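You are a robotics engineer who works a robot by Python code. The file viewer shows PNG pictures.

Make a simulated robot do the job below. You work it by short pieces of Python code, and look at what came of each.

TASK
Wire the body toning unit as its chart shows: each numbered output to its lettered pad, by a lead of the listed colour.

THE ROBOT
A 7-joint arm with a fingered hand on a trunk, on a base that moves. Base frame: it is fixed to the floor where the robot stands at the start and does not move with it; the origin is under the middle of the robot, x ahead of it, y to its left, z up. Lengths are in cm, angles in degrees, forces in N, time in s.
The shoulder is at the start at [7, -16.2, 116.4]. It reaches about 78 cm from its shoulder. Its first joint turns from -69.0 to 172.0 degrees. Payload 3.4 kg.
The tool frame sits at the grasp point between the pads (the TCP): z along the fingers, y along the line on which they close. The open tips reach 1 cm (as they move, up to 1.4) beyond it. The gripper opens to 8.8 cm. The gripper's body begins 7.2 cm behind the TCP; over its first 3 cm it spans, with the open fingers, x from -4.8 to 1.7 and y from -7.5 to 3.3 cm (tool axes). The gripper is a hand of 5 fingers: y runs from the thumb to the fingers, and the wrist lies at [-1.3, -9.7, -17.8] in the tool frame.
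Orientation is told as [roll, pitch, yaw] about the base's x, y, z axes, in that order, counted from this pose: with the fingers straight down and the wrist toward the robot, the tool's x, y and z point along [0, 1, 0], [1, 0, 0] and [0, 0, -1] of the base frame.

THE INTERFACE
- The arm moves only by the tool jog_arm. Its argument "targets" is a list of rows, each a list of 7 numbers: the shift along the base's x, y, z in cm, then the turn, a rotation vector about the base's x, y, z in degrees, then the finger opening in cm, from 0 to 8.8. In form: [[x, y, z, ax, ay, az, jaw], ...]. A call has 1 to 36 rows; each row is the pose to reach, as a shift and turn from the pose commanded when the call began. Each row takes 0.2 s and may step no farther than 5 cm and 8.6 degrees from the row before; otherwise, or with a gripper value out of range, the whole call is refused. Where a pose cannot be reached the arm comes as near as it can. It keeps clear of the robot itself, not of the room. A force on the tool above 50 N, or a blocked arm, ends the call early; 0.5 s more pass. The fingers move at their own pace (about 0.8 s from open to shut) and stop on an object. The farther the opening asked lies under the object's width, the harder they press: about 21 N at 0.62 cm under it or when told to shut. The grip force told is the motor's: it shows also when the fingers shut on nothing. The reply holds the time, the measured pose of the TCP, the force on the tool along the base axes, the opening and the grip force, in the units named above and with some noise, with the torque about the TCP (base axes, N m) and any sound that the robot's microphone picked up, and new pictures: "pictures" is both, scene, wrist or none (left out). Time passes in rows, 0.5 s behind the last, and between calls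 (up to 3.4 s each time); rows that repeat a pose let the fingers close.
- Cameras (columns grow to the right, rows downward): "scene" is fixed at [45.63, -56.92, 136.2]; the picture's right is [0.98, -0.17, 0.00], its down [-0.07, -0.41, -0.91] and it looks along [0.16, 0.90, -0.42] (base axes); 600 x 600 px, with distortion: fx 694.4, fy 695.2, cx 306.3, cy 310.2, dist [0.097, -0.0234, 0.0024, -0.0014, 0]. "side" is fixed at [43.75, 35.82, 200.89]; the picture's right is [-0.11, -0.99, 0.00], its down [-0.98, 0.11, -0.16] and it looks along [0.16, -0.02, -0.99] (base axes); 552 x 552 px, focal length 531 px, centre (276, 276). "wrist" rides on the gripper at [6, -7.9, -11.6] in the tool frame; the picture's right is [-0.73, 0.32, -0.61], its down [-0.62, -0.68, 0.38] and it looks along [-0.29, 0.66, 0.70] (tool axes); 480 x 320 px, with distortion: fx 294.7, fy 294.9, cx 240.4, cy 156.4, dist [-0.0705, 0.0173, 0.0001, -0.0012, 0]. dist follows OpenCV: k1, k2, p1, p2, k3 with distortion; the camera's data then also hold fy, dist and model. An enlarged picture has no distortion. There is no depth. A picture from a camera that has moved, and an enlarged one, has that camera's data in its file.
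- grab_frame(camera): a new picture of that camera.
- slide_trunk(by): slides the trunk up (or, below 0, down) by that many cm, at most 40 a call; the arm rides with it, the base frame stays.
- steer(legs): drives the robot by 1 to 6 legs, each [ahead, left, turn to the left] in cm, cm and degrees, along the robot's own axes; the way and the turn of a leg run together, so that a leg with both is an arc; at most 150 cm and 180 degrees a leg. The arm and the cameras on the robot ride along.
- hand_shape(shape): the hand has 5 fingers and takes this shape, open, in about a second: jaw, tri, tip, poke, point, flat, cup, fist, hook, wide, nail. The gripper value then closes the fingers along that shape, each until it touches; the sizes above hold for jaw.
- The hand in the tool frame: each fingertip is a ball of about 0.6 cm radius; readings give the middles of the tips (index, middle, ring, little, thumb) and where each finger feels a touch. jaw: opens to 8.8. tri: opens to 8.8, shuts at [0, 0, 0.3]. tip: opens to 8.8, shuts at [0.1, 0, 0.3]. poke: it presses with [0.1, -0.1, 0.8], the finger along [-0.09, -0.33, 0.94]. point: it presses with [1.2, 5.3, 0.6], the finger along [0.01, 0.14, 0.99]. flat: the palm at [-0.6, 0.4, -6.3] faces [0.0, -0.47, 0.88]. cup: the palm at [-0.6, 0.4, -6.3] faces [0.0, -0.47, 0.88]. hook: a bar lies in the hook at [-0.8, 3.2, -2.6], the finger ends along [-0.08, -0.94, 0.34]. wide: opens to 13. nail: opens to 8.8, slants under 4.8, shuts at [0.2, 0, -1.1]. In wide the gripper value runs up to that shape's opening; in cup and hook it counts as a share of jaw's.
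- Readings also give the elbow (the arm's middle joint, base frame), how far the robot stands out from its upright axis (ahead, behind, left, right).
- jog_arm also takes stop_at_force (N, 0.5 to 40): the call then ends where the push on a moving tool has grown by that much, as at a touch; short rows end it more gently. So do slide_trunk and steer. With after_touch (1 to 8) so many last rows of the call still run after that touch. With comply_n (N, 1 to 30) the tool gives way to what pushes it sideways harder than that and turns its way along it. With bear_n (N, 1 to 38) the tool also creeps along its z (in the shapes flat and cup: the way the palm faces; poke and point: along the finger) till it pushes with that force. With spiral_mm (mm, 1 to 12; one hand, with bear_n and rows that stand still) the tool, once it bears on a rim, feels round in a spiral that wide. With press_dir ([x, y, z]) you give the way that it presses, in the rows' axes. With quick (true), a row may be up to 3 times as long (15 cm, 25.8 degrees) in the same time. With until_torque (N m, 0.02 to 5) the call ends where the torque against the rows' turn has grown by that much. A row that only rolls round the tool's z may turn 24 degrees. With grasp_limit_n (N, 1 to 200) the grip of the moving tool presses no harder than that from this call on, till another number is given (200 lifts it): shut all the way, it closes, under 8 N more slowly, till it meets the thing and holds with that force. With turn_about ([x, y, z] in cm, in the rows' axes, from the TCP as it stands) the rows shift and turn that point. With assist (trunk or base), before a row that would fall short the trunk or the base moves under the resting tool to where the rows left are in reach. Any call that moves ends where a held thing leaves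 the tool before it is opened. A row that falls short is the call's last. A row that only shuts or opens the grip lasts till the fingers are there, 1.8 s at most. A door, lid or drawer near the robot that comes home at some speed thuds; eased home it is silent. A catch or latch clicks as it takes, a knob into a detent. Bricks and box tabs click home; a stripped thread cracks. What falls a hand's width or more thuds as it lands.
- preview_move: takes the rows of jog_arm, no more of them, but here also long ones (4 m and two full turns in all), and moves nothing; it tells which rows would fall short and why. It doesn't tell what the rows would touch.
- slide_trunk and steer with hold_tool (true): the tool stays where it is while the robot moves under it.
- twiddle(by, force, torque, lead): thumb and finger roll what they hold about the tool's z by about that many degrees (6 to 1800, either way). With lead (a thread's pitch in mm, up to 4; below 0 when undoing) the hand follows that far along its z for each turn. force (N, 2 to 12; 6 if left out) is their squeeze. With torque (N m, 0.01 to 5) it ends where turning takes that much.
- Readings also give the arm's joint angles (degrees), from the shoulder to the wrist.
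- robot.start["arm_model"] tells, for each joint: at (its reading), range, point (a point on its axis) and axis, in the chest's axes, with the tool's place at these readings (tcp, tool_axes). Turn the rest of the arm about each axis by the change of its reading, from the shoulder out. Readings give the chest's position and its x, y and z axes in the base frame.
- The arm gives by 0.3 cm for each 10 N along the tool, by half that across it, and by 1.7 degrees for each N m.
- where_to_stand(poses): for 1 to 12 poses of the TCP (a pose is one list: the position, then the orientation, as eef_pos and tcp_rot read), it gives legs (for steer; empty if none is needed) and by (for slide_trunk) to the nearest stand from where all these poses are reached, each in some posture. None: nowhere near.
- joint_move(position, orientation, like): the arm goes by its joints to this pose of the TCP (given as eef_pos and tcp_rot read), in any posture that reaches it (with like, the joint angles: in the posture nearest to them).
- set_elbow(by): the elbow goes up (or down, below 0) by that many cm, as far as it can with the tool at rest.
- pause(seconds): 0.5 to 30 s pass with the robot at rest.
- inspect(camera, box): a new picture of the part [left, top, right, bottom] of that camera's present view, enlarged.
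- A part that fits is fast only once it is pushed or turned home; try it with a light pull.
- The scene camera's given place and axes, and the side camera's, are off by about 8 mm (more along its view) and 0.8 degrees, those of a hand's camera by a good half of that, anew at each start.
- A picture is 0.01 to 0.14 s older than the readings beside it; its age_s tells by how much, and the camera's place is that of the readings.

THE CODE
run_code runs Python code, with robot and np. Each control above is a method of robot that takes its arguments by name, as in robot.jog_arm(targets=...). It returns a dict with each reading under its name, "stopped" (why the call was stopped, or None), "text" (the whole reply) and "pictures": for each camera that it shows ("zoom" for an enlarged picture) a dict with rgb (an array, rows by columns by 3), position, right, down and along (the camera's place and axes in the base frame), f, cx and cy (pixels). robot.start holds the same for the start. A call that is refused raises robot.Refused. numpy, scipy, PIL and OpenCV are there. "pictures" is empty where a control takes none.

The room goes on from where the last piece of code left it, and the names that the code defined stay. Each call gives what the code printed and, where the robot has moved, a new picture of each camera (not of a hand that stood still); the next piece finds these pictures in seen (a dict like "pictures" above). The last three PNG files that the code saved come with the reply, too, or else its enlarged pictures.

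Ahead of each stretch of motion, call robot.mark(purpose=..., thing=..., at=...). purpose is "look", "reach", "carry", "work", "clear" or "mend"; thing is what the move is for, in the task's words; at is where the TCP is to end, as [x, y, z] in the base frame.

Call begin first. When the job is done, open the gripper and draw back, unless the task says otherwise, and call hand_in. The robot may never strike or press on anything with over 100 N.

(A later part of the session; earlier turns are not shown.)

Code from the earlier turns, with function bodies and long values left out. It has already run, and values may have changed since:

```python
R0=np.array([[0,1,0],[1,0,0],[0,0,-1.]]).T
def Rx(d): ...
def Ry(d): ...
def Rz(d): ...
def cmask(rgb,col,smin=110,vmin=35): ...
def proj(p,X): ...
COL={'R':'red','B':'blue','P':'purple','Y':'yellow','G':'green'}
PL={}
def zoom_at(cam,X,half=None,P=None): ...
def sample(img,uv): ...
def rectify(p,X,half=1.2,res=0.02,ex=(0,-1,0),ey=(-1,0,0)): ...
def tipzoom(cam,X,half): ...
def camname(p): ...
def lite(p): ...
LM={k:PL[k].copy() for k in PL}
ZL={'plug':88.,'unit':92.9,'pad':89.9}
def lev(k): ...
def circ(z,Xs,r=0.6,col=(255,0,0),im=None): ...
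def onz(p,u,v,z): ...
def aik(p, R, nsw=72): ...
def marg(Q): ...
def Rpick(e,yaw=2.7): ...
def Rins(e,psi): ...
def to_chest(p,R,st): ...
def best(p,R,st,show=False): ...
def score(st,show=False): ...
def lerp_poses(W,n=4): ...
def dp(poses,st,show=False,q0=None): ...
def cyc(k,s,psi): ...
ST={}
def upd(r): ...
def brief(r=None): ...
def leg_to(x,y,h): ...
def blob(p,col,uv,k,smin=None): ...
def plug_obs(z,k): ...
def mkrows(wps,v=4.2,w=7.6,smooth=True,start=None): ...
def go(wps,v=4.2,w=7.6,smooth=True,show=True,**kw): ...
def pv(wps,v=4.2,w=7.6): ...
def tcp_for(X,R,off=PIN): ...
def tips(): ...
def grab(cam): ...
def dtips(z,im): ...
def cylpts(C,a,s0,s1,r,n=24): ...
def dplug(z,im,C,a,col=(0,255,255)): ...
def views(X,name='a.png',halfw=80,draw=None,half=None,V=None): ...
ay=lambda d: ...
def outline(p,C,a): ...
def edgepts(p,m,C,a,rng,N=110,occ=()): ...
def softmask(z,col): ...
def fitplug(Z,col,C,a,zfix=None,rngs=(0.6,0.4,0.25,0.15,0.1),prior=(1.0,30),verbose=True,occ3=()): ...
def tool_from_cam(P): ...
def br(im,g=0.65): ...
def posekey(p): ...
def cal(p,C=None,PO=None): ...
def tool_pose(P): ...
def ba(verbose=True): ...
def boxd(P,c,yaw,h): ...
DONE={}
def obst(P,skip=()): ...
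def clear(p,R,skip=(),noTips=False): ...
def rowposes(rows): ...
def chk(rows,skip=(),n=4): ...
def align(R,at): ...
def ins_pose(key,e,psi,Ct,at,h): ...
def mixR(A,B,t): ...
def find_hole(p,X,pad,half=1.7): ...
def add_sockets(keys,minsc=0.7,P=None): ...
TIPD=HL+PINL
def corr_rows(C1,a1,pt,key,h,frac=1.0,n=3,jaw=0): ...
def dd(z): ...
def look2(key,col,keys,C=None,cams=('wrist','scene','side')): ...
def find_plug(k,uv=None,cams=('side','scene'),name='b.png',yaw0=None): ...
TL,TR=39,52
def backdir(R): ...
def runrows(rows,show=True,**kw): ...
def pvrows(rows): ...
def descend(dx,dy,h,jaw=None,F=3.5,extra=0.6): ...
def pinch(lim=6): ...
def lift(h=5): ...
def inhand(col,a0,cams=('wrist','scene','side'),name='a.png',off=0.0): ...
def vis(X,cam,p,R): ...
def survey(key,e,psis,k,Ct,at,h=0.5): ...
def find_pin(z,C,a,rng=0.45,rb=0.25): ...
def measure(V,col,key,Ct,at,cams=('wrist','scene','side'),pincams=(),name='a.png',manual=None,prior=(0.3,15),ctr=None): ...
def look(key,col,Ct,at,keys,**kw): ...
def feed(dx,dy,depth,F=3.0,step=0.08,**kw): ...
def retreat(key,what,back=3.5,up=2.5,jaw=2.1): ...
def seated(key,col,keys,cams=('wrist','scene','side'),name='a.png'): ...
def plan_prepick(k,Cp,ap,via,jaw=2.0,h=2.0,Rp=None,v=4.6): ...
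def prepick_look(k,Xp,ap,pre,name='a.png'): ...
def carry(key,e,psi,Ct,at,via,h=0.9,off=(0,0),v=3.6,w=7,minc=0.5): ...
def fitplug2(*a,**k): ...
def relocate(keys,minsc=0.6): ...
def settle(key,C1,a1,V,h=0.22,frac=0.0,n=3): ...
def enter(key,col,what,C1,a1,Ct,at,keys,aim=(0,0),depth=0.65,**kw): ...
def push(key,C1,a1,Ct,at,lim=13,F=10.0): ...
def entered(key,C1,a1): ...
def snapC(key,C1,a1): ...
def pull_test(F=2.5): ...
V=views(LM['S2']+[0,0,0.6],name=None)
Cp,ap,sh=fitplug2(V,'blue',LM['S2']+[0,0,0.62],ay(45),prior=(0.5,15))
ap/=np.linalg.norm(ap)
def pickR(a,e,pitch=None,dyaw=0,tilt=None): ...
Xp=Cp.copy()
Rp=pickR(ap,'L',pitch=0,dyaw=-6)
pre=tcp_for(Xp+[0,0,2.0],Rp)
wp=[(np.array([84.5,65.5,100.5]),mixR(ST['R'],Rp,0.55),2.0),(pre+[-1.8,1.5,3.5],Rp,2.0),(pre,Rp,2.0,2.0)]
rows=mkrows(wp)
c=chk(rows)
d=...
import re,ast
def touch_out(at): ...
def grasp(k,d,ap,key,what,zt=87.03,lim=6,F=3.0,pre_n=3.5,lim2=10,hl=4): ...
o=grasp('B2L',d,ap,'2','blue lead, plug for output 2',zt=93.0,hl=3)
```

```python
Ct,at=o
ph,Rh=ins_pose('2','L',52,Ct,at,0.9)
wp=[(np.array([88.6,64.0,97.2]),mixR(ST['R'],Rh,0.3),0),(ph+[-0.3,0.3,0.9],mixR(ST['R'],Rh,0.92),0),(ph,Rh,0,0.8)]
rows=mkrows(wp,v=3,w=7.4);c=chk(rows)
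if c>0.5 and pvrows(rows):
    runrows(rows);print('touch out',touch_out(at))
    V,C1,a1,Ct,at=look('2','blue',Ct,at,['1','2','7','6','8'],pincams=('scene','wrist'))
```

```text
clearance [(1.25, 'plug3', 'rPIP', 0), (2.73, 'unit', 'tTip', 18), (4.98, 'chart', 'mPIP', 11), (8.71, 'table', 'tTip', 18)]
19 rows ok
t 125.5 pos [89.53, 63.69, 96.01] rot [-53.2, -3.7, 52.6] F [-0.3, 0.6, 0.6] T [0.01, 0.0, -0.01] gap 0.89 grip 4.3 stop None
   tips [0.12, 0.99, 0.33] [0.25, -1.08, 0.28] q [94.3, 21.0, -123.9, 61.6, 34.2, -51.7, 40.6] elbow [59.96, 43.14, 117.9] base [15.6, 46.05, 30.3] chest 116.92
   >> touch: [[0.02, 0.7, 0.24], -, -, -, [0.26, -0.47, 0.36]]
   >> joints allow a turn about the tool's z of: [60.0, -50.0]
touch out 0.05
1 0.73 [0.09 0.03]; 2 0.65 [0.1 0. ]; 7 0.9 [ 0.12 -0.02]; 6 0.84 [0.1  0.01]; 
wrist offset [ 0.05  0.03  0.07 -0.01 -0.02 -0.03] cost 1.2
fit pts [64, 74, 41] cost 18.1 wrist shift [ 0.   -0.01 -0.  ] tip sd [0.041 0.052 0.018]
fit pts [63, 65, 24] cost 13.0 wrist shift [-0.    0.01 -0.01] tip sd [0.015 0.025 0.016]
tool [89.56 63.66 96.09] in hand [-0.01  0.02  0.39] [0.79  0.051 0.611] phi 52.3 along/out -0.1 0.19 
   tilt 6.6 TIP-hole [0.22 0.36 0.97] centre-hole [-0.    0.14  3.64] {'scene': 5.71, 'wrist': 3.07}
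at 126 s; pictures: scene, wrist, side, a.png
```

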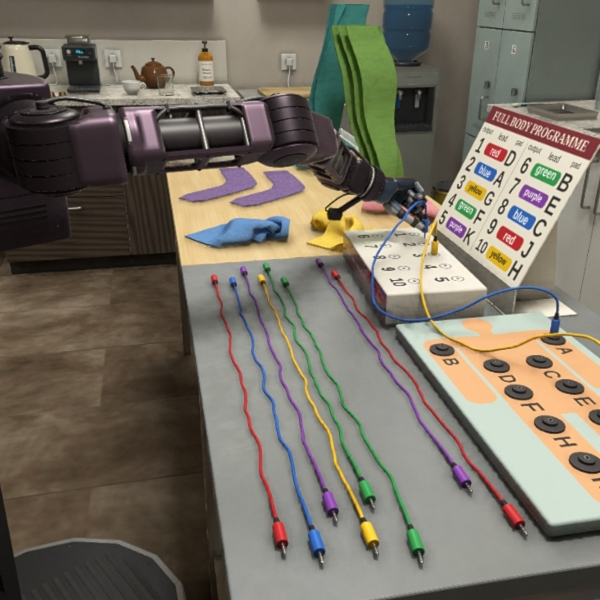

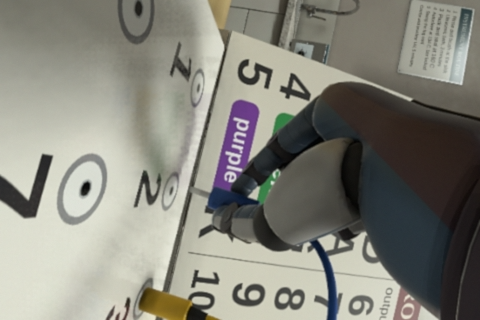

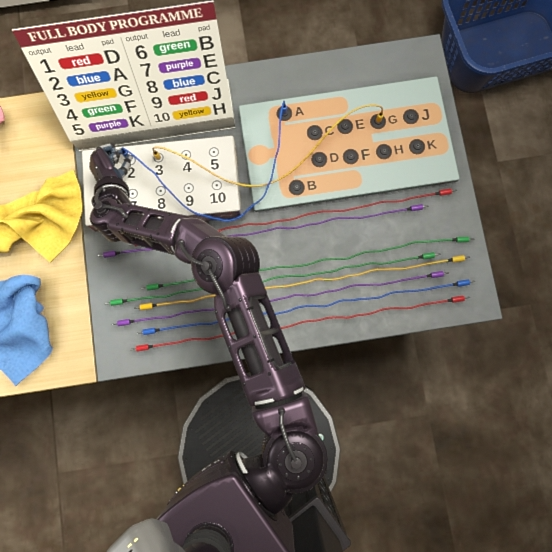

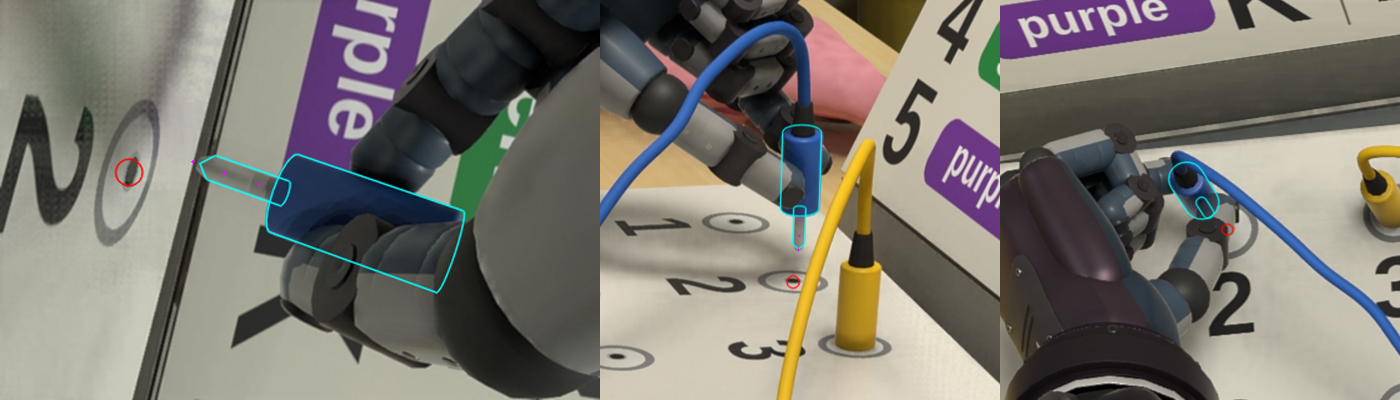

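```python
def insert(key,col,what,V,C1,a1,Ct,at,keys,pincams,frac=0.7,cams=('wrist','scene','side'),aim=(0,0),h=0.25):
    tilt=np.degrees(np.arccos(-a1[2]));settle(key,C1,a1,V,h=h,frac=frac if tilt>3.5 else 0)
    V,C1,a1,Ct,at=look(key,col,Ct,at,keys,pincams=pincams,cams=cams,prior=(0.12,2.5),name='a.png')
    d=C1+a1*TIPD-LM['S'+key]
    if np.hypot(*d[:2])>0.3 or not 0.03<d[2]<0.6:print('NOT ALIGNED');return False,(V,C1,a1,Ct,at)
    V,C1,a1,Ct,at=enter(key,col,what,C1,a1,Ct,at,keys,aim=aim,cams=cams,name='b.png')
    if not entered(key,C1,a1):print('NOT ENTERED');return False,(V,C1,a1,Ct,at)
    sn=push(key,snapC(key,C1,a1),a1,Ct,at);print('SNAP',sn)
    if not sn:V,C1,a1,Ct,at=look(key,col,Ct-at*0.2,at,keys,prior=(0.4,4),cams=cams,name='c.png')
    return sn,(V,C1,a1,Ct,at)
sn,(V,C1,a1,Ct,at)=insert('2','blue','blue lead, plug into output 2',V,C1,a1,Ct,at,['1','7','6'],('scene','wrist'))
```

```text
t 126.7 pos [89.46, 63.4, 95.4] rot [-52.7, 1.2, 52.4] F [0.3, -0.2, -0.8] T [0.02, -0.03, 0.01] gap 0.89 grip 5.3 stop None
   tips [0.12, 0.99, 0.33] [0.25, -1.08, 0.28] q [94.0, 19.6, -123.8, 58.2, 40.9, -50.9, 32.9] elbow [59.43, 43.99, 117.24] base [15.6, 46.05, 30.3] chest 116.92
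   >> touch: [[0.08, 0.67, 0.33], -, -, -, [0.19, -0.66, 0.28]]
   >> joints allow a turn about the tool's z of: [60.0, -40.0]
1 0.72 [ 0.11 -0.08]; 7 0.89 [ 0.11 -0.07]; 
wrist offset [ 0.01  0.1   0.08  0.   -0.    0.02] cost 0.6
fit pts [64, 77, 29] cost 13.1 wrist shift [ 0.   -0.01  0.  ] tip sd [0.04  0.052 0.018]
fit pts [64, 75, 21] cost 30.8 wrist shift [0.02 0.01 0.06] tip sd [0.015 0.026 0.022]
tool [89.53 63.45 95.46] in hand [-0.01  0.02  0.4 ] [0.792 0.046 0.609] phi 52.4 along/out -0.09 0.19 
   tilt 1.6 TIP-hole [-0.   -0.05  0.25] centre-hole [-0.06 -0.09  2.94] {'scene': 3.54, 'wrist': 4.24}
t 129.7 pos [89.37, 63.57, 94.66] rot [-52.7, 1.2, 52.4] F [0.3, 1.2, 1.6] T [0.01, -0.06, 0.0] gap 0.87 grip 6.7 stop stopped in row 12: the force on the tool changed by as much as was asked; the commanded pose now lies on the row's line, as far along as the tool got
   tips [0.12, 0.99, 0.33] [0.05, -1.02, 0.22] q [92.9, 19.2, -123.6, 57.3, 40.1, -50.6, 33.4] elbow [59.39, 44.07, 117.11] base [15.6, 46.05, 30.3] chest 116.92
   >> touch: [[0.04, 0.7, 0.23], -, -, -, [0.06, -0.54, 0.17]]
   >> joints allow a turn about the tool's z of: [60.0, -40.0]
   >> stopped in row 12: the force on the tool changed by as much as was asked; the commanded pose now lies on the row's line, as far along as the tool got
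1 0.71 [-0.11 -0.1 ]; 7 0.89 [-0.15 -0.07]; 6 0.88 [-0.12 -0.14]; 
wrist offset [-0.13  0.04 -0.09  0.    0.01 -0.01] cost 1.0
fit pts [65, 78, 40] cost 17.5 wrist shift [ 0.    0.01 -0.01] tip sd [0.039 0.048 0.017]
tool [89.5  63.56 94.69] in hand [-0.07  0.01  0.32] [0.792 0.06  0.607] phi 52.5 along/out -0.09 0.13 
   tilt 2.3 TIP-hole [-0.03  0.1  -0.36] centre-hole [-0.1   0.02  2.33] {}
lean [ 0.21 -0.08] depth 1.7
t 132.6 pos [89.65, 63.43, 93.54] rot [-52.7, 0.9, 52.6] F [-2.7, -0.5, 0.1] T [-0.04, 0.05, 0.03] gap 0.78 grip 13.1 stop stopped in row 11: the force on the tool changed by as much as was asked; the commanded pose now lies on the row's line, as far along as the tool got
   tips [0.0, 0.94, 0.39] [0.23, -0.99, 0.3] q [91.2, 18.8, -123.1, 55.4, 38.9, -49.5, 33.8] elbow [59.31, 44.08, 116.02] base [15.6, 46.04, 30.3] chest 116.87
   >> touch: [[0.1, 0.56, 0.23], -, -, -, [0.23, -0.8, 0.31]]
   >> joints allow a turn about the tool's z of: [60.0, -30.0]
   >> heard: snap
   >> stopped in row 11: the force on the tool changed by as much as was asked; the commanded pose now lies on the row's line, as far along as the tool got
SNAP True
at 133 s; pictures: scene, wrist, side, a.png, b.png
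```

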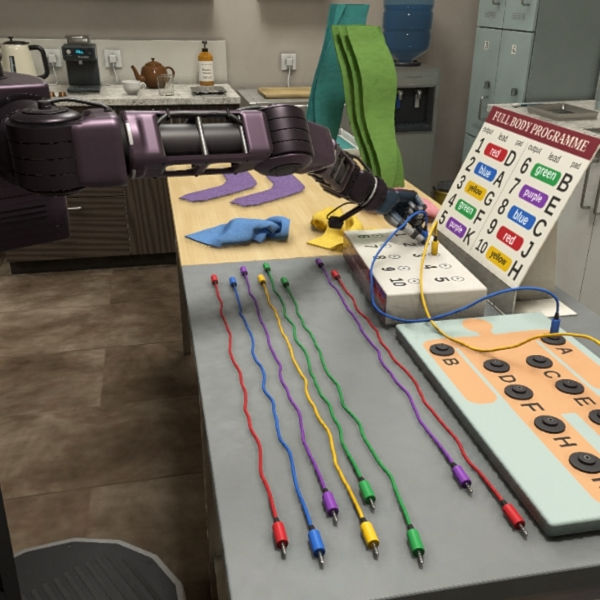

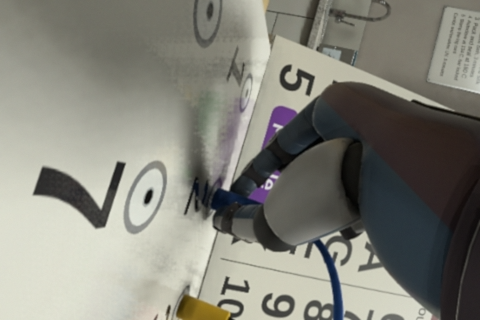

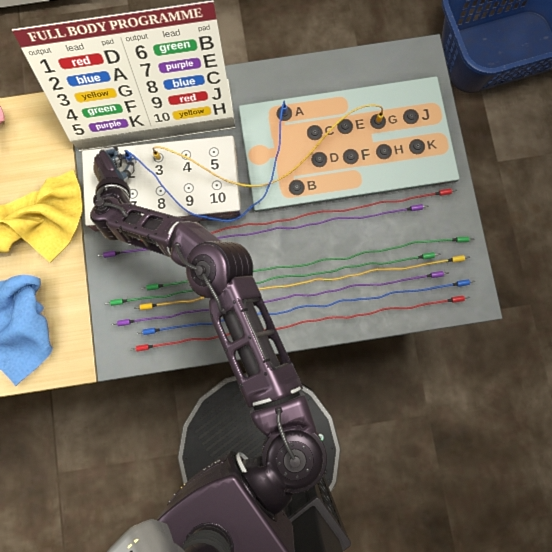

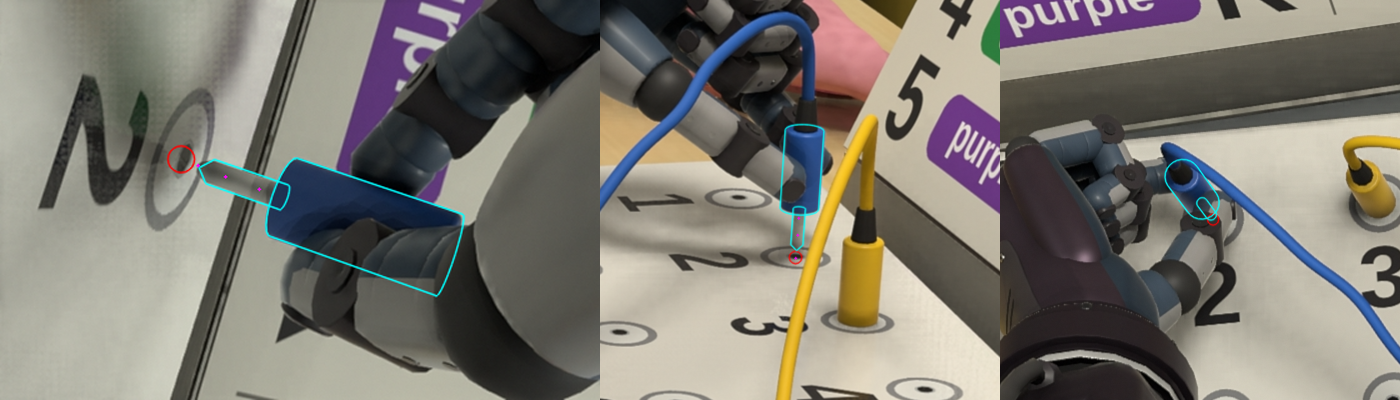

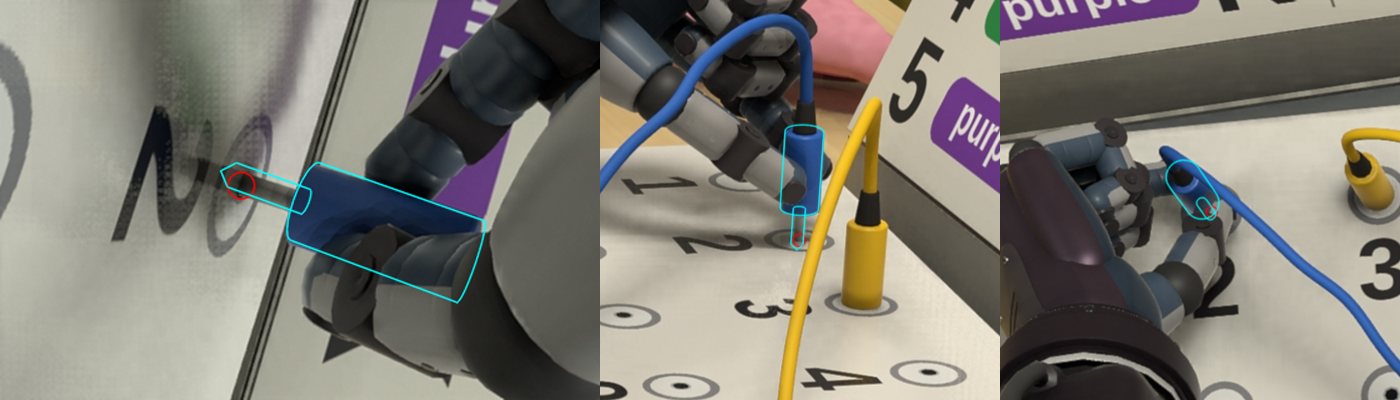

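```python
pull_test();retreat('2','blue lead, plug in output 2')
C,a=seated('2','blue',['1','7','6'],name='c.png')
if abs(C[2]-LM['S2'][2]-1.33)<0.12:
    DONE['2']='B2';Cp,ap=find_plug('P2L',cams=('side',),name=None)
```

```text
pull: F [-2.2, 0.1, -1.6] pos [89.78, 63.35, 93.82] stopped in row 3:  []
1 0.89 [-0.05 -0.01]; 7 0.9 [-0.05  0.  ]; 6 0.78 [-0.05 -0.  ]; 
wrist offset [-0.02 -0.01 -0.04 -0.    0.01  0.  ] cost 0.2
fit pts [84, 74, 37] cost 19.3 wrist shift [ 0.   -0.01 -0.01] tip sd [0.031 0.031 0.017]
SEATED? 2 centre-hole [ 0.05 -0.04  1.36] tilt 2.7
fit purple [70.99 70.71 86.92] [-0.032  0.999 -0.   ] pts [78] cost/pt 0.44
P2L [70.99 70.71 86.92] yaw 91.8 was [70.94 70.78 86.92]
at 136 s; pictures: scene, wrist, side, c.png
```

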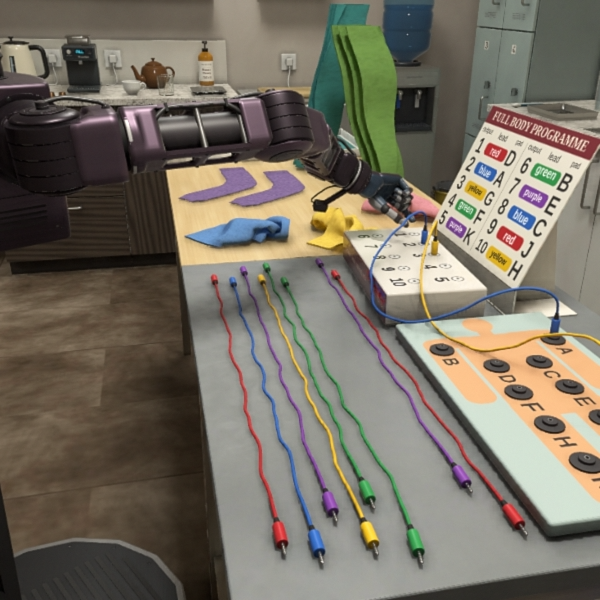

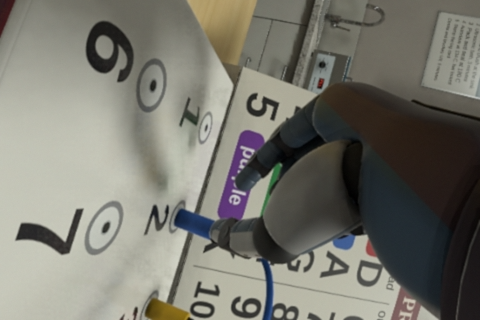

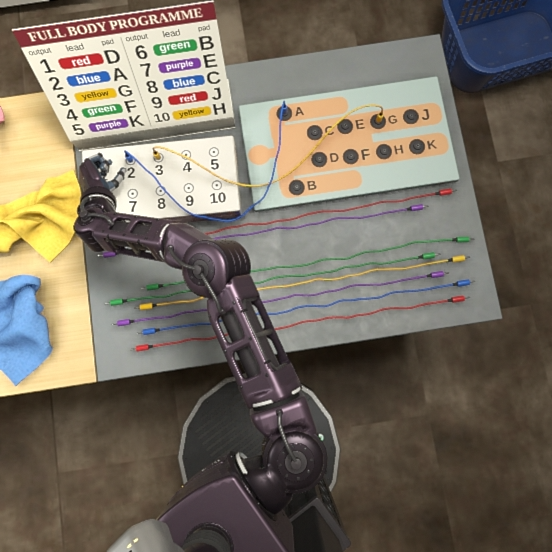

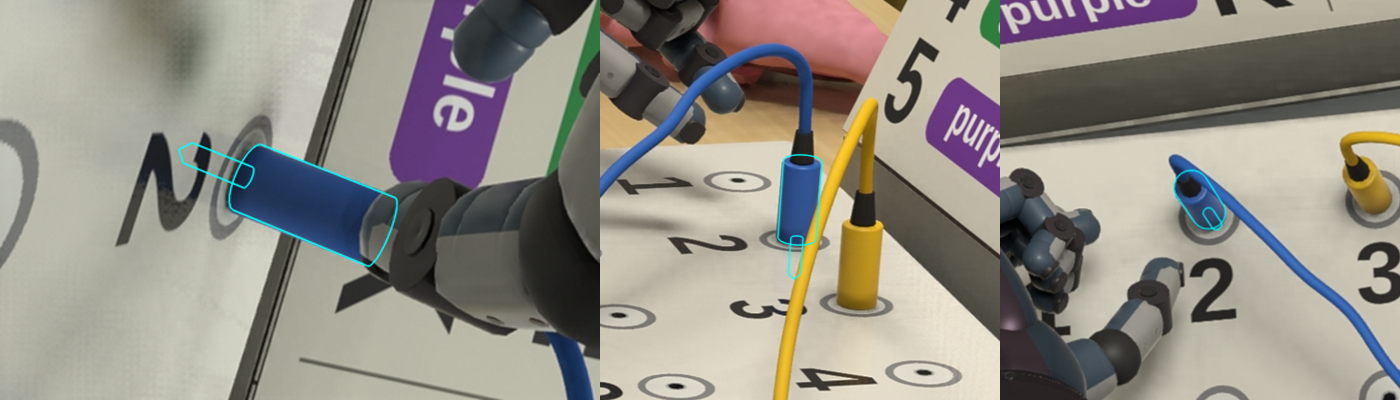

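```python
LYING={k:(LM[k].copy(),ay(92.7 if k[-1]=='L' else -87.3)) for k in PL if k[:2] not in('Y2','B2')}
_obst=obst
def obst(P,skip=()):
    D=_obst(P,skip)
    for k,(C,a) in LYING.items():
        if k in skip:continue
        s=(P-C)@a;D[k]=np.minimum(np.linalg.norm(P-C-np.clip(s,-1.4,0.9)[:,None]*a,axis=1)-0.6,np.linalg.norm(P-C-np.clip(s,0,2.5)[:,None]*a,axis=1)-0.2)
    return D
ap=ay(92.4);LYING.pop('P2L')
for tl,dy in [(39,0),(35,-5),(33,-4),(33,0),(31,0)]:
    R=pickR(ap,'L',tilt=tl,dyaw=dy,pitch=0);print(tl,dy,clear(tcp_for(np.r_[Cp[:2],86.85],R),R,noTips=True)[:3])
Rp=pickR(ap,'L',tilt=33,dyaw=-4,pitch=0)
rows,ok,Xp,Rp,pre=plan_prepick('P2L',Cp,ap,[((80,68,99.5),0.3)],Rp=Rp)
if ok:
    robot.mark(purpose='reach',thing='purple lead, plug for output 5',at=tcp_for(Xp,Rp).round(1).tolist())
    runrows(rows);d=prepick_look('P2L',Xp,ap,pre)
```

```text
39 0 [(-0.51, 'R2L', 'lPIP'), (0.59, 'table', 'lPIP'), (1.85, 'unit', 'iPIP')]
35 -5 [(-0.13, 'R2L', 'lPIP'), (0.9, 'table', 'rPIP'), (1.98, 'unit', 'iPIP')]
33 -4 [(0.03, 'R2L', 'lPIP'), (1.03, 'table', 'rPIP'), (1.95, 'unit', 'iPIP')]
33 0 [(0.03, 'R2L', 'lPIP'), (1.03, 'table', 'rPIP'), (1.86, 'unit', 'iPIP')]
31 0 [(0.22, 'R2L', 'lPIP'), (1.14, 'table', 'iDIP'), (1.86, 'unit', 'iPIP')]
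clearance [(1.95, 'unit', 'iPIP', 14), (2.01, 'R2L', 'lPIP', 15), (2.02, 'table', 'tTip', 15), (4.14, 'plug2', 'iTip', 0)]
16 rows ok
at pick [(0.09, 'R2L', 'lPIP'), (1.1, 'table', 'rPIP'), (1.95, 'unit', 'iPIP')]
t 139.3 pos [70.94, 70.5, 89.29] rot [33.1, 0.4, -1.5] F [-0.6, -0.1, -0.2] T [0.02, -0.02, 0.01] gap 2.17 grip 0.1 stop None
   tips [0.01, 1.6, 0.23] [-0.05, -1.73, 0.11] q [74.4, 36.9, -94.6, 98.3, 27.7, -59.6, 125.0] elbow [59.66, 34.4, 109.65] base [15.6, 46.05, 30.3] chest 116.89
   >> joints allow a turn about the tool's z of: [120.0, -150.0]
cam tool [71.04 70.49 89.32] reading [70.94 70.5  89.29] to go [-0.    0.01 -0.16]
at 139 s; pictures: scene, wrist, side, a.png
```

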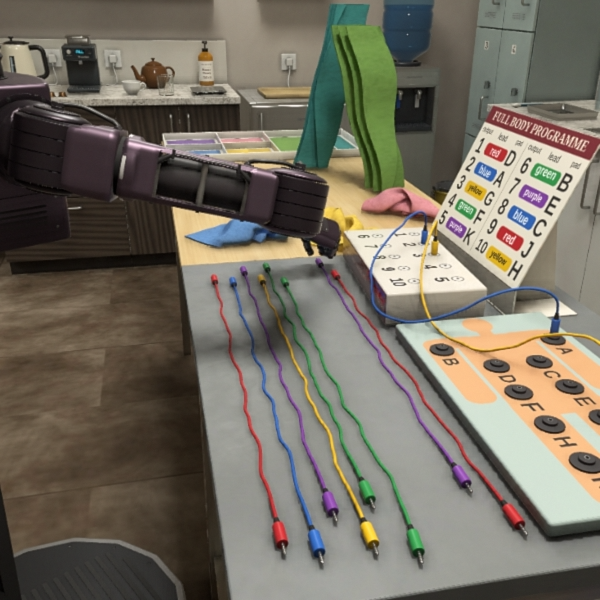

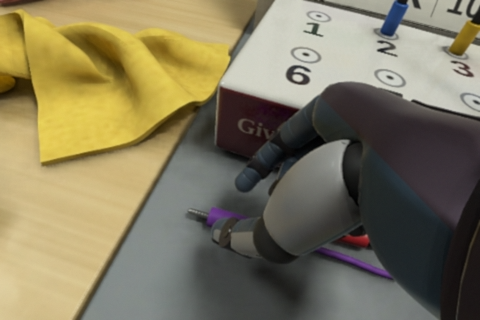

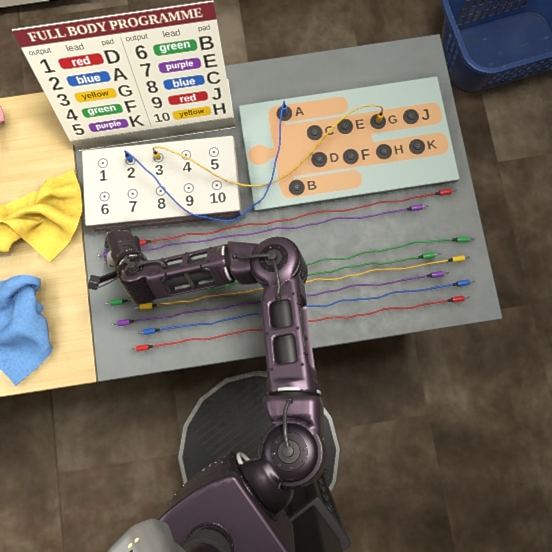

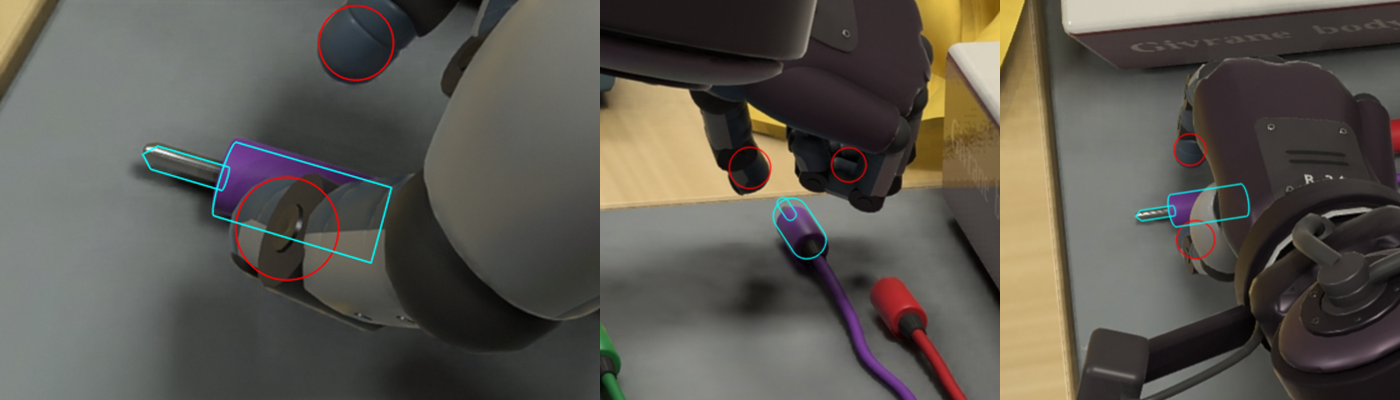

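```python
o=grasp('P2L',d,ap,'5','purple lead, plug for output 5',zt=87.15)
if o:
    Ct,at=o;survey('5','L',range(25,101,15),'P2L',Ct,at)
```

```text
t 142.2 pos [70.85, 70.5, 87.01] rot [33.0, 0.3, -1.6] F [-0.3, 0.1, 0.4] T [-0.03, 0.03, 0.01] gap 2.19 grip 0.1 stop stopped in row 12: the force on the tool changed by as much as was asked; the commanded pose now lies on the row's line, as far along as the tool got
   tips [0.01, 1.6, 0.23] [-0.05, -1.73, 0.11] q [71.5, 36.0, -94.5, 95.8, 25.0, -57.7, 125.7] elbow [59.25, 34.63, 108.24] base [15.6, 46.05, 30.3] chest 116.89
   >> joints allow a turn about the tool's z of: [110.0, -150.0]
   >> stopped in row 12: the force on the tool changed by as much as was asked; the commanded pose now lies on the row's line, as far along as the tool got
t 144.1 pos [70.76, 70.59, 87.1] rot [33.1, 0.4, -1.6] F [-0.8, -1.2, 3.3] T [0.0, 0.03, 0.0] gap 0.8 grip 5.9 stop None
   tips [0.07, 1.16, 0.34] [0.07, -1.0, 0.3] q [71.4, 35.9, -94.4, 95.7, 24.9, -57.6, 125.7] elbow [59.55, 34.83, 108.32] base [15.6, 46.05, 30.3] chest 116.95
   >> mean force: [-1.01, -0.47, 3.03]
   >> touch: [[0.12, 0.68, 0.22], -, -, -, [-0.06, -0.79, 0.49]]
   >> joints allow a turn about the tool's z of: [110.0, -150.0]
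span 2.16 touch out 0.11
t 145.6 pos [70.99, 70.52, 90.77] rot [33.0, 0.2, -1.5] F [-0.4, 0.0, 0.1] T [0.02, -0.01, 0.0] gap 0.6 grip 4.3 stop None
   tips [0.03, 1.12, 0.35] [0.07, -1.0, 0.3] q [75.0, 37.3, -92.3, 99.3, 29.6, -61.4, 122.9] elbow [59.9, 34.48, 109.83] base [15.6, 46.05, 30.3] chest 116.94
   >> touch: [[0.01, 0.71, 0.3], -, -, -, [0.08, -0.54, 0.32]]
   >> joints allow a turn about the tool's z of: [110.0, -150.0]
touch out -0.02
fit purple [71.14 70.85 90.31] [-0.042  0.999  0.016] pts [67, 21, 59] cost/pt 0.7
in hand [-0.02  0.12  0.56] [ 0.846 -0.069  0.529] phi 57.9 along 0.06 out 0.23 span 2.12
25 margin 11 scene tip/base 1.77 0.74 side tip/top -0.66 0.94 [(0.28, 'unit', 'cam'), (3.95, 'plug3', 'iMCP')]
40 margin 18 scene tip/base 1.63 0.55 side tip/top -0.45 0.69 [(1.08, 'unit', 'tIP'), (4.8, 'plug3', 'iMCP')]
55 margin 27 scene tip/base 1.5 0.37 side tip/top -0.18 0.26 [(1.08, 'unit', 'tIP'), (6.13, 'table', 'cam')]
70 margin 31 scene tip/base 1.43 0.24 side tip/top -0.04 -0.2 [(1.08, 'unit', 'tIP'), (6.13, 'table', 'cam')]
85 margin 31 scene tip/base 1.41 0.22 side tip/top -0.41 -0.5 [(1.08, 'unit', 'tIP'), (4.55, 'board', 'cam')]
100 margin 31 scene tip/base 1.3 0.14 side tip/top -0.4 -0.52 [(1.08, 'unit', 'tIP'), (4.18, 'board', 'cam')]
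at 146 s; pictures: scene, wrist, side, a.png
```

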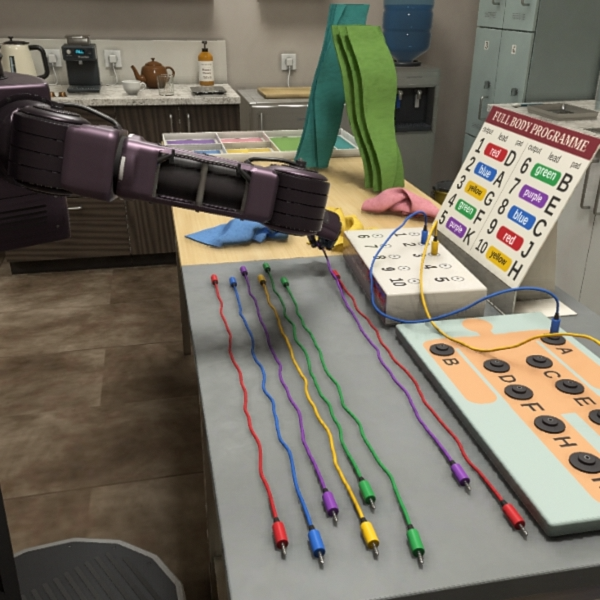

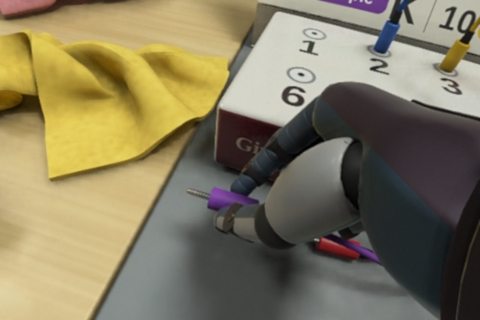

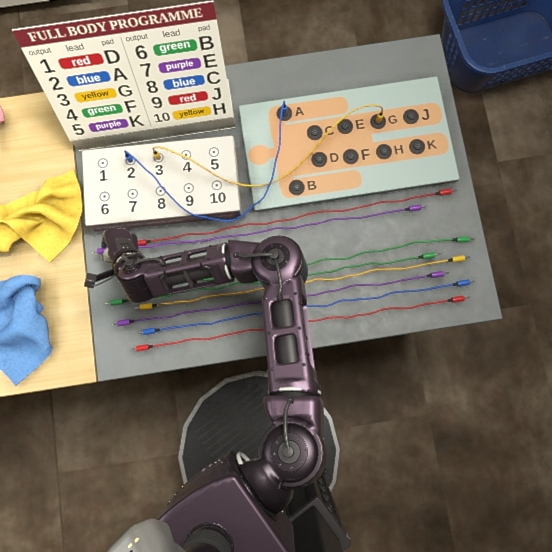

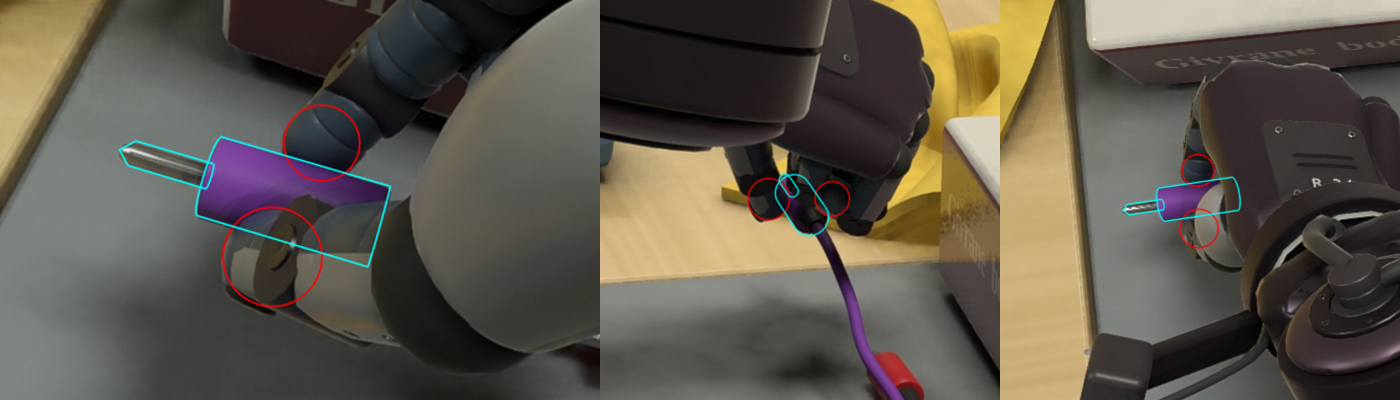

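```python
if carry('5','L',65,Ct,at,[((71.5,64,97),0.2),((79,48,101.5),0.8)]):
    print('touch out',touch_out(at))
    V,C1,a1,Ct,at=look('5','purple',Ct,at,['4','5','9','10'],pincams=('scene','wrist'))
```

```text
clearance [(2.6, 'unit', 'mPIP', 0), (5.36, 'R2L', 'iTip', 0), (5.49, 'table', 'tTip', 0), (6.56, 'chart', 'iTip', 18)]
19 rows ok
t 150.0 pos [89.09, 45.44, 96.04] rot [-57.9, -4.0, 65.4] F [0.0, -0.2, 0.7] T [-0.02, -0.03, 0.01] gap 0.8 grip 3.8 stop None
   tips [0.0, 1.1, 0.28] [-0.07, -1.03, 0.32] q [94.7, 60.0, -119.1, 92.4, 7.0, -39.8, 36.6] elbow [57.58, 22.62, 117.09] base [15.6, 46.05, 30.3] chest 116.9
   >> touch: [[-0.05, 0.71, 0.26], -, -, -, [0.01, -0.51, 0.29]]
   >> joints allow a turn about the tool's z of: [60.0, -30.0]
touch out -0.06
4 0.86 [ 0.03 -0.02]; 5 0.35 [ 0.01 -0.  ]; 10 0.8 [-0.02 -0.01]; 
wrist offset [-0.08 -0.01  0.02  0.01 -0.01  0.  ] cost 0.4
fit pts [70, 70, 47] cost 12.5 wrist shift [ 0.   -0.02 -0.02] tip sd [0.051 0.042 0.019]
fit pts [69, 70, 40] cost 19.8 wrist shift [-0.   -0.01 -0.03] tip sd [0.018 0.025 0.02 ]
tool [89.13 45.46 96.09] in hand [-0.01  0.05  0.46] [ 0.869 -0.071  0.489] phi 60.6 along/out 0.1 0.13 
   tilt 2.8 TIP-hole [-0.26  0.06  0.97] centre-hole [-0.14  0.01  3.65] {'scene': 5.92, 'wrist': 4.14}
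at 150 s; pictures: scene, wrist, side, a.png
```

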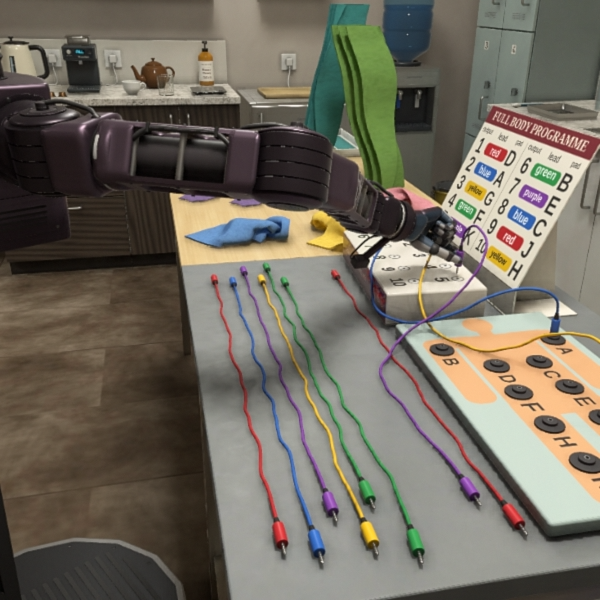

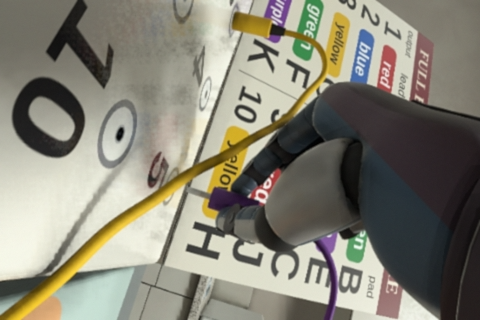

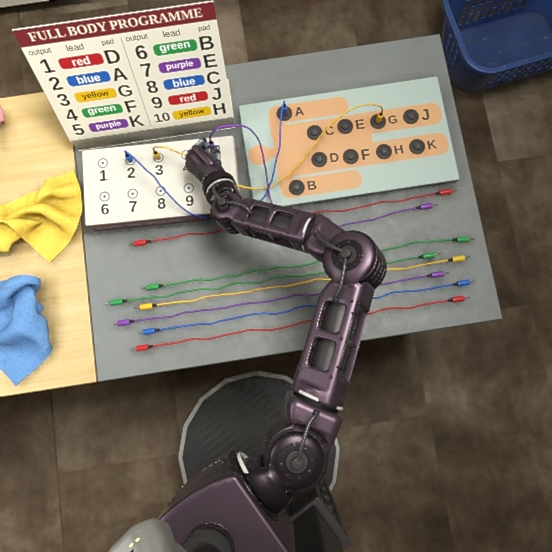

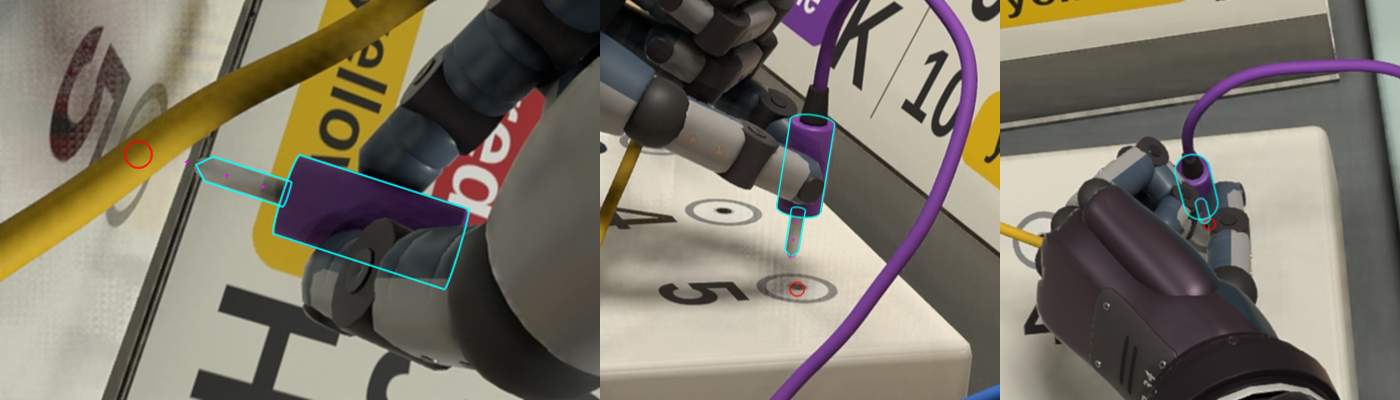

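```python
def finish(key,col,k,what,keys,cams=('wrist','scene','side'),**kw):
    pull_test();retreat(key,what,**kw);C,a=seated(key,col,keys,cams=cams,name='c.png')
    if abs(C[2]-LM['S'+key][2]-1.33)<0.15:DONE[key]=k;return True
    return False
sn,(V,C1,a1,Ct,at)=insert('5','purple','purple lead, plug into output 5',V,C1,a1,Ct,at,['4','10'],('scene','wrist'))
if sn:print(finish('5','purple','P2','purple lead, plug in output 5',['4','10','9'],back=2.5,up=4))
```

```text
t 151.5 pos [89.36, 45.42, 95.36] rot [-57.9, -4.0, 65.4] F [0.4, 0.2, -0.1] T [0.02, 0.0, 0.03] gap 0.8 grip 3.9 stop None
   tips [0.0, 1.1, 0.28] [-0.07, -1.03, 0.32] q [93.4, 59.6, -118.6, 91.0, 5.9, -38.9, 37.6] elbow [57.72, 22.91, 116.39] base [15.6, 46.05, 30.3] chest 116.9
   >> touch: [[-0.06, 0.67, 0.29], -, -, -, [-0.02, -0.53, 0.35]]
   >> joints allow a turn about the tool's z of: [60.0, -30.0]
4 0.85 [-0.02  0.07]; 10 0.76 [-0.03  0.08]; 
wrist offset [-0.   -0.08  0.   -0.   -0.    0.  ] cost 0.3
fit pts [70, 72, 44] cost 13.0 wrist shift [ 0.   -0.03 -0.03] tip sd [0.054 0.043 0.02 ]
fit pts [69, 62, 39] cost 24.7 wrist shift [ 0.02 -0.    0.03] tip sd [0.017 0.025 0.017]
tool [89.37 45.39 95.39] in hand [-0.04  0.07  0.48] [ 0.868 -0.071  0.491] phi 60.5 along/out 0.08 0.15 
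   tilt 2.8 TIP-hole [-0.01 -0.    0.22] centre-hole [ 0.11 -0.05  2.91] {'scene': 4.25, 'wrist': 3.62}
t 154.7 pos [89.35, 45.52, 94.67] rot [-57.9, -4.0, 65.4] F [-0.4, 0.3, -0.1] T [-0.02, 0.0, 0.04] gap 0.76 grip 8.9 stop stopped in row 11: the force on the tool changed by as much as was asked; the commanded pose now lies on the row's line, as far along as the tool got
   tips [0.0, 1.1, 0.28] [-0.05, -0.83, 0.24] q [91.8, 59.3, -118.0, 90.4, 4.5, -38.9, 38.7] elbow [58.0, 23.15, 116.15] base [15.6, 46.05, 30.3] chest 116.9
   >> touch: [[0.0, 0.79, 0.35], -, -, -, [-0.11, -0.51, 0.21]]
   >> joints allow a turn about the tool's z of: [200.0, -30.0]
   >> stopped in row 11: the force on the tool changed by as much as was asked; the commanded pose now lies on the row's line, as far along as the tool got
4 0.81 [ 0.04 -0.02]; 10 0.71 [ 0.05 -0.02]; 
wrist offset [ 0.02  0.04  0.03 -0.    0.    0.  ] cost 0.1
fit pts [69, 73, 39] cost 11.5 wrist shift [ 0.   -0.02 -0.03] tip sd [0.058 0.046 0.02 ]
tool [89.35 45.42 94.64] in hand [-0.12  0.15  0.43] [ 0.863 -0.083  0.499] phi 59.9 along/out 0.0 0.19 
   tilt 2.3 TIP-hole [ 0.03  0.07 -0.37] centre-hole [0.13 0.06 2.32] {}
lean [ 0.09 -0.13] depth 1.69
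t 157.3 pos [89.27, 45.37, 94.03] rot [-58.2, -4.6, 65.5] F [-2.5, -1.2, 5.7] T [0.04, -0.07, 0.01] gap 0.44 grip 13.2 stop stopped in row 10: the force on the tool changed by as much as was asked; the commanded pose now lies on the row's line, as far along as the tool got
   tips [0.05, 0.85, 0.34] [-0.28, -0.76, 0.18] q [89.7, 59.2, -116.7, 89.6, 1.9, -38.7, 40.4] elbow [58.15, 22.94, 115.62] base [15.6, 46.05, 30.3] chest 116.79
   >> touch: [[0.14, 0.83, 0.26], -, -, -, [-0.23, -0.35, 0.14]]
   >> joints allow a turn about the tool's z of: [190.0, -30.0]
   >> stopped in row 10: the force on the tool changed by as much as was asked; the commanded pose now lies on the row's line, as far along as the tool got
SNAP False
4 0.81 [ 0.   -0.03]; 10 0.7 [ 0.01 -0.03]; 
wrist offset [-0.    0.03 -0.   -0.    0.01  0.  ] cost 0.1
fit pts [67, 67, 27] cost 10.2 wrist shift [ 0.01 -0.03 -0.02] tip sd [0.065 0.044 0.019]
tool [89.34 45.34 94.03] in hand [-0.37  0.31  0.27] [ 0.858 -0.115  0.501] phi 59.7 along/out -0.24 0.14 
   tilt 2.6 TIP-hole [ 0.08  0.06 -0.67] centre-hole [0.19 0.12 2.01] {}
at 157 s; pictures: scene, wrist, side, a.png, b.png, c.png
```

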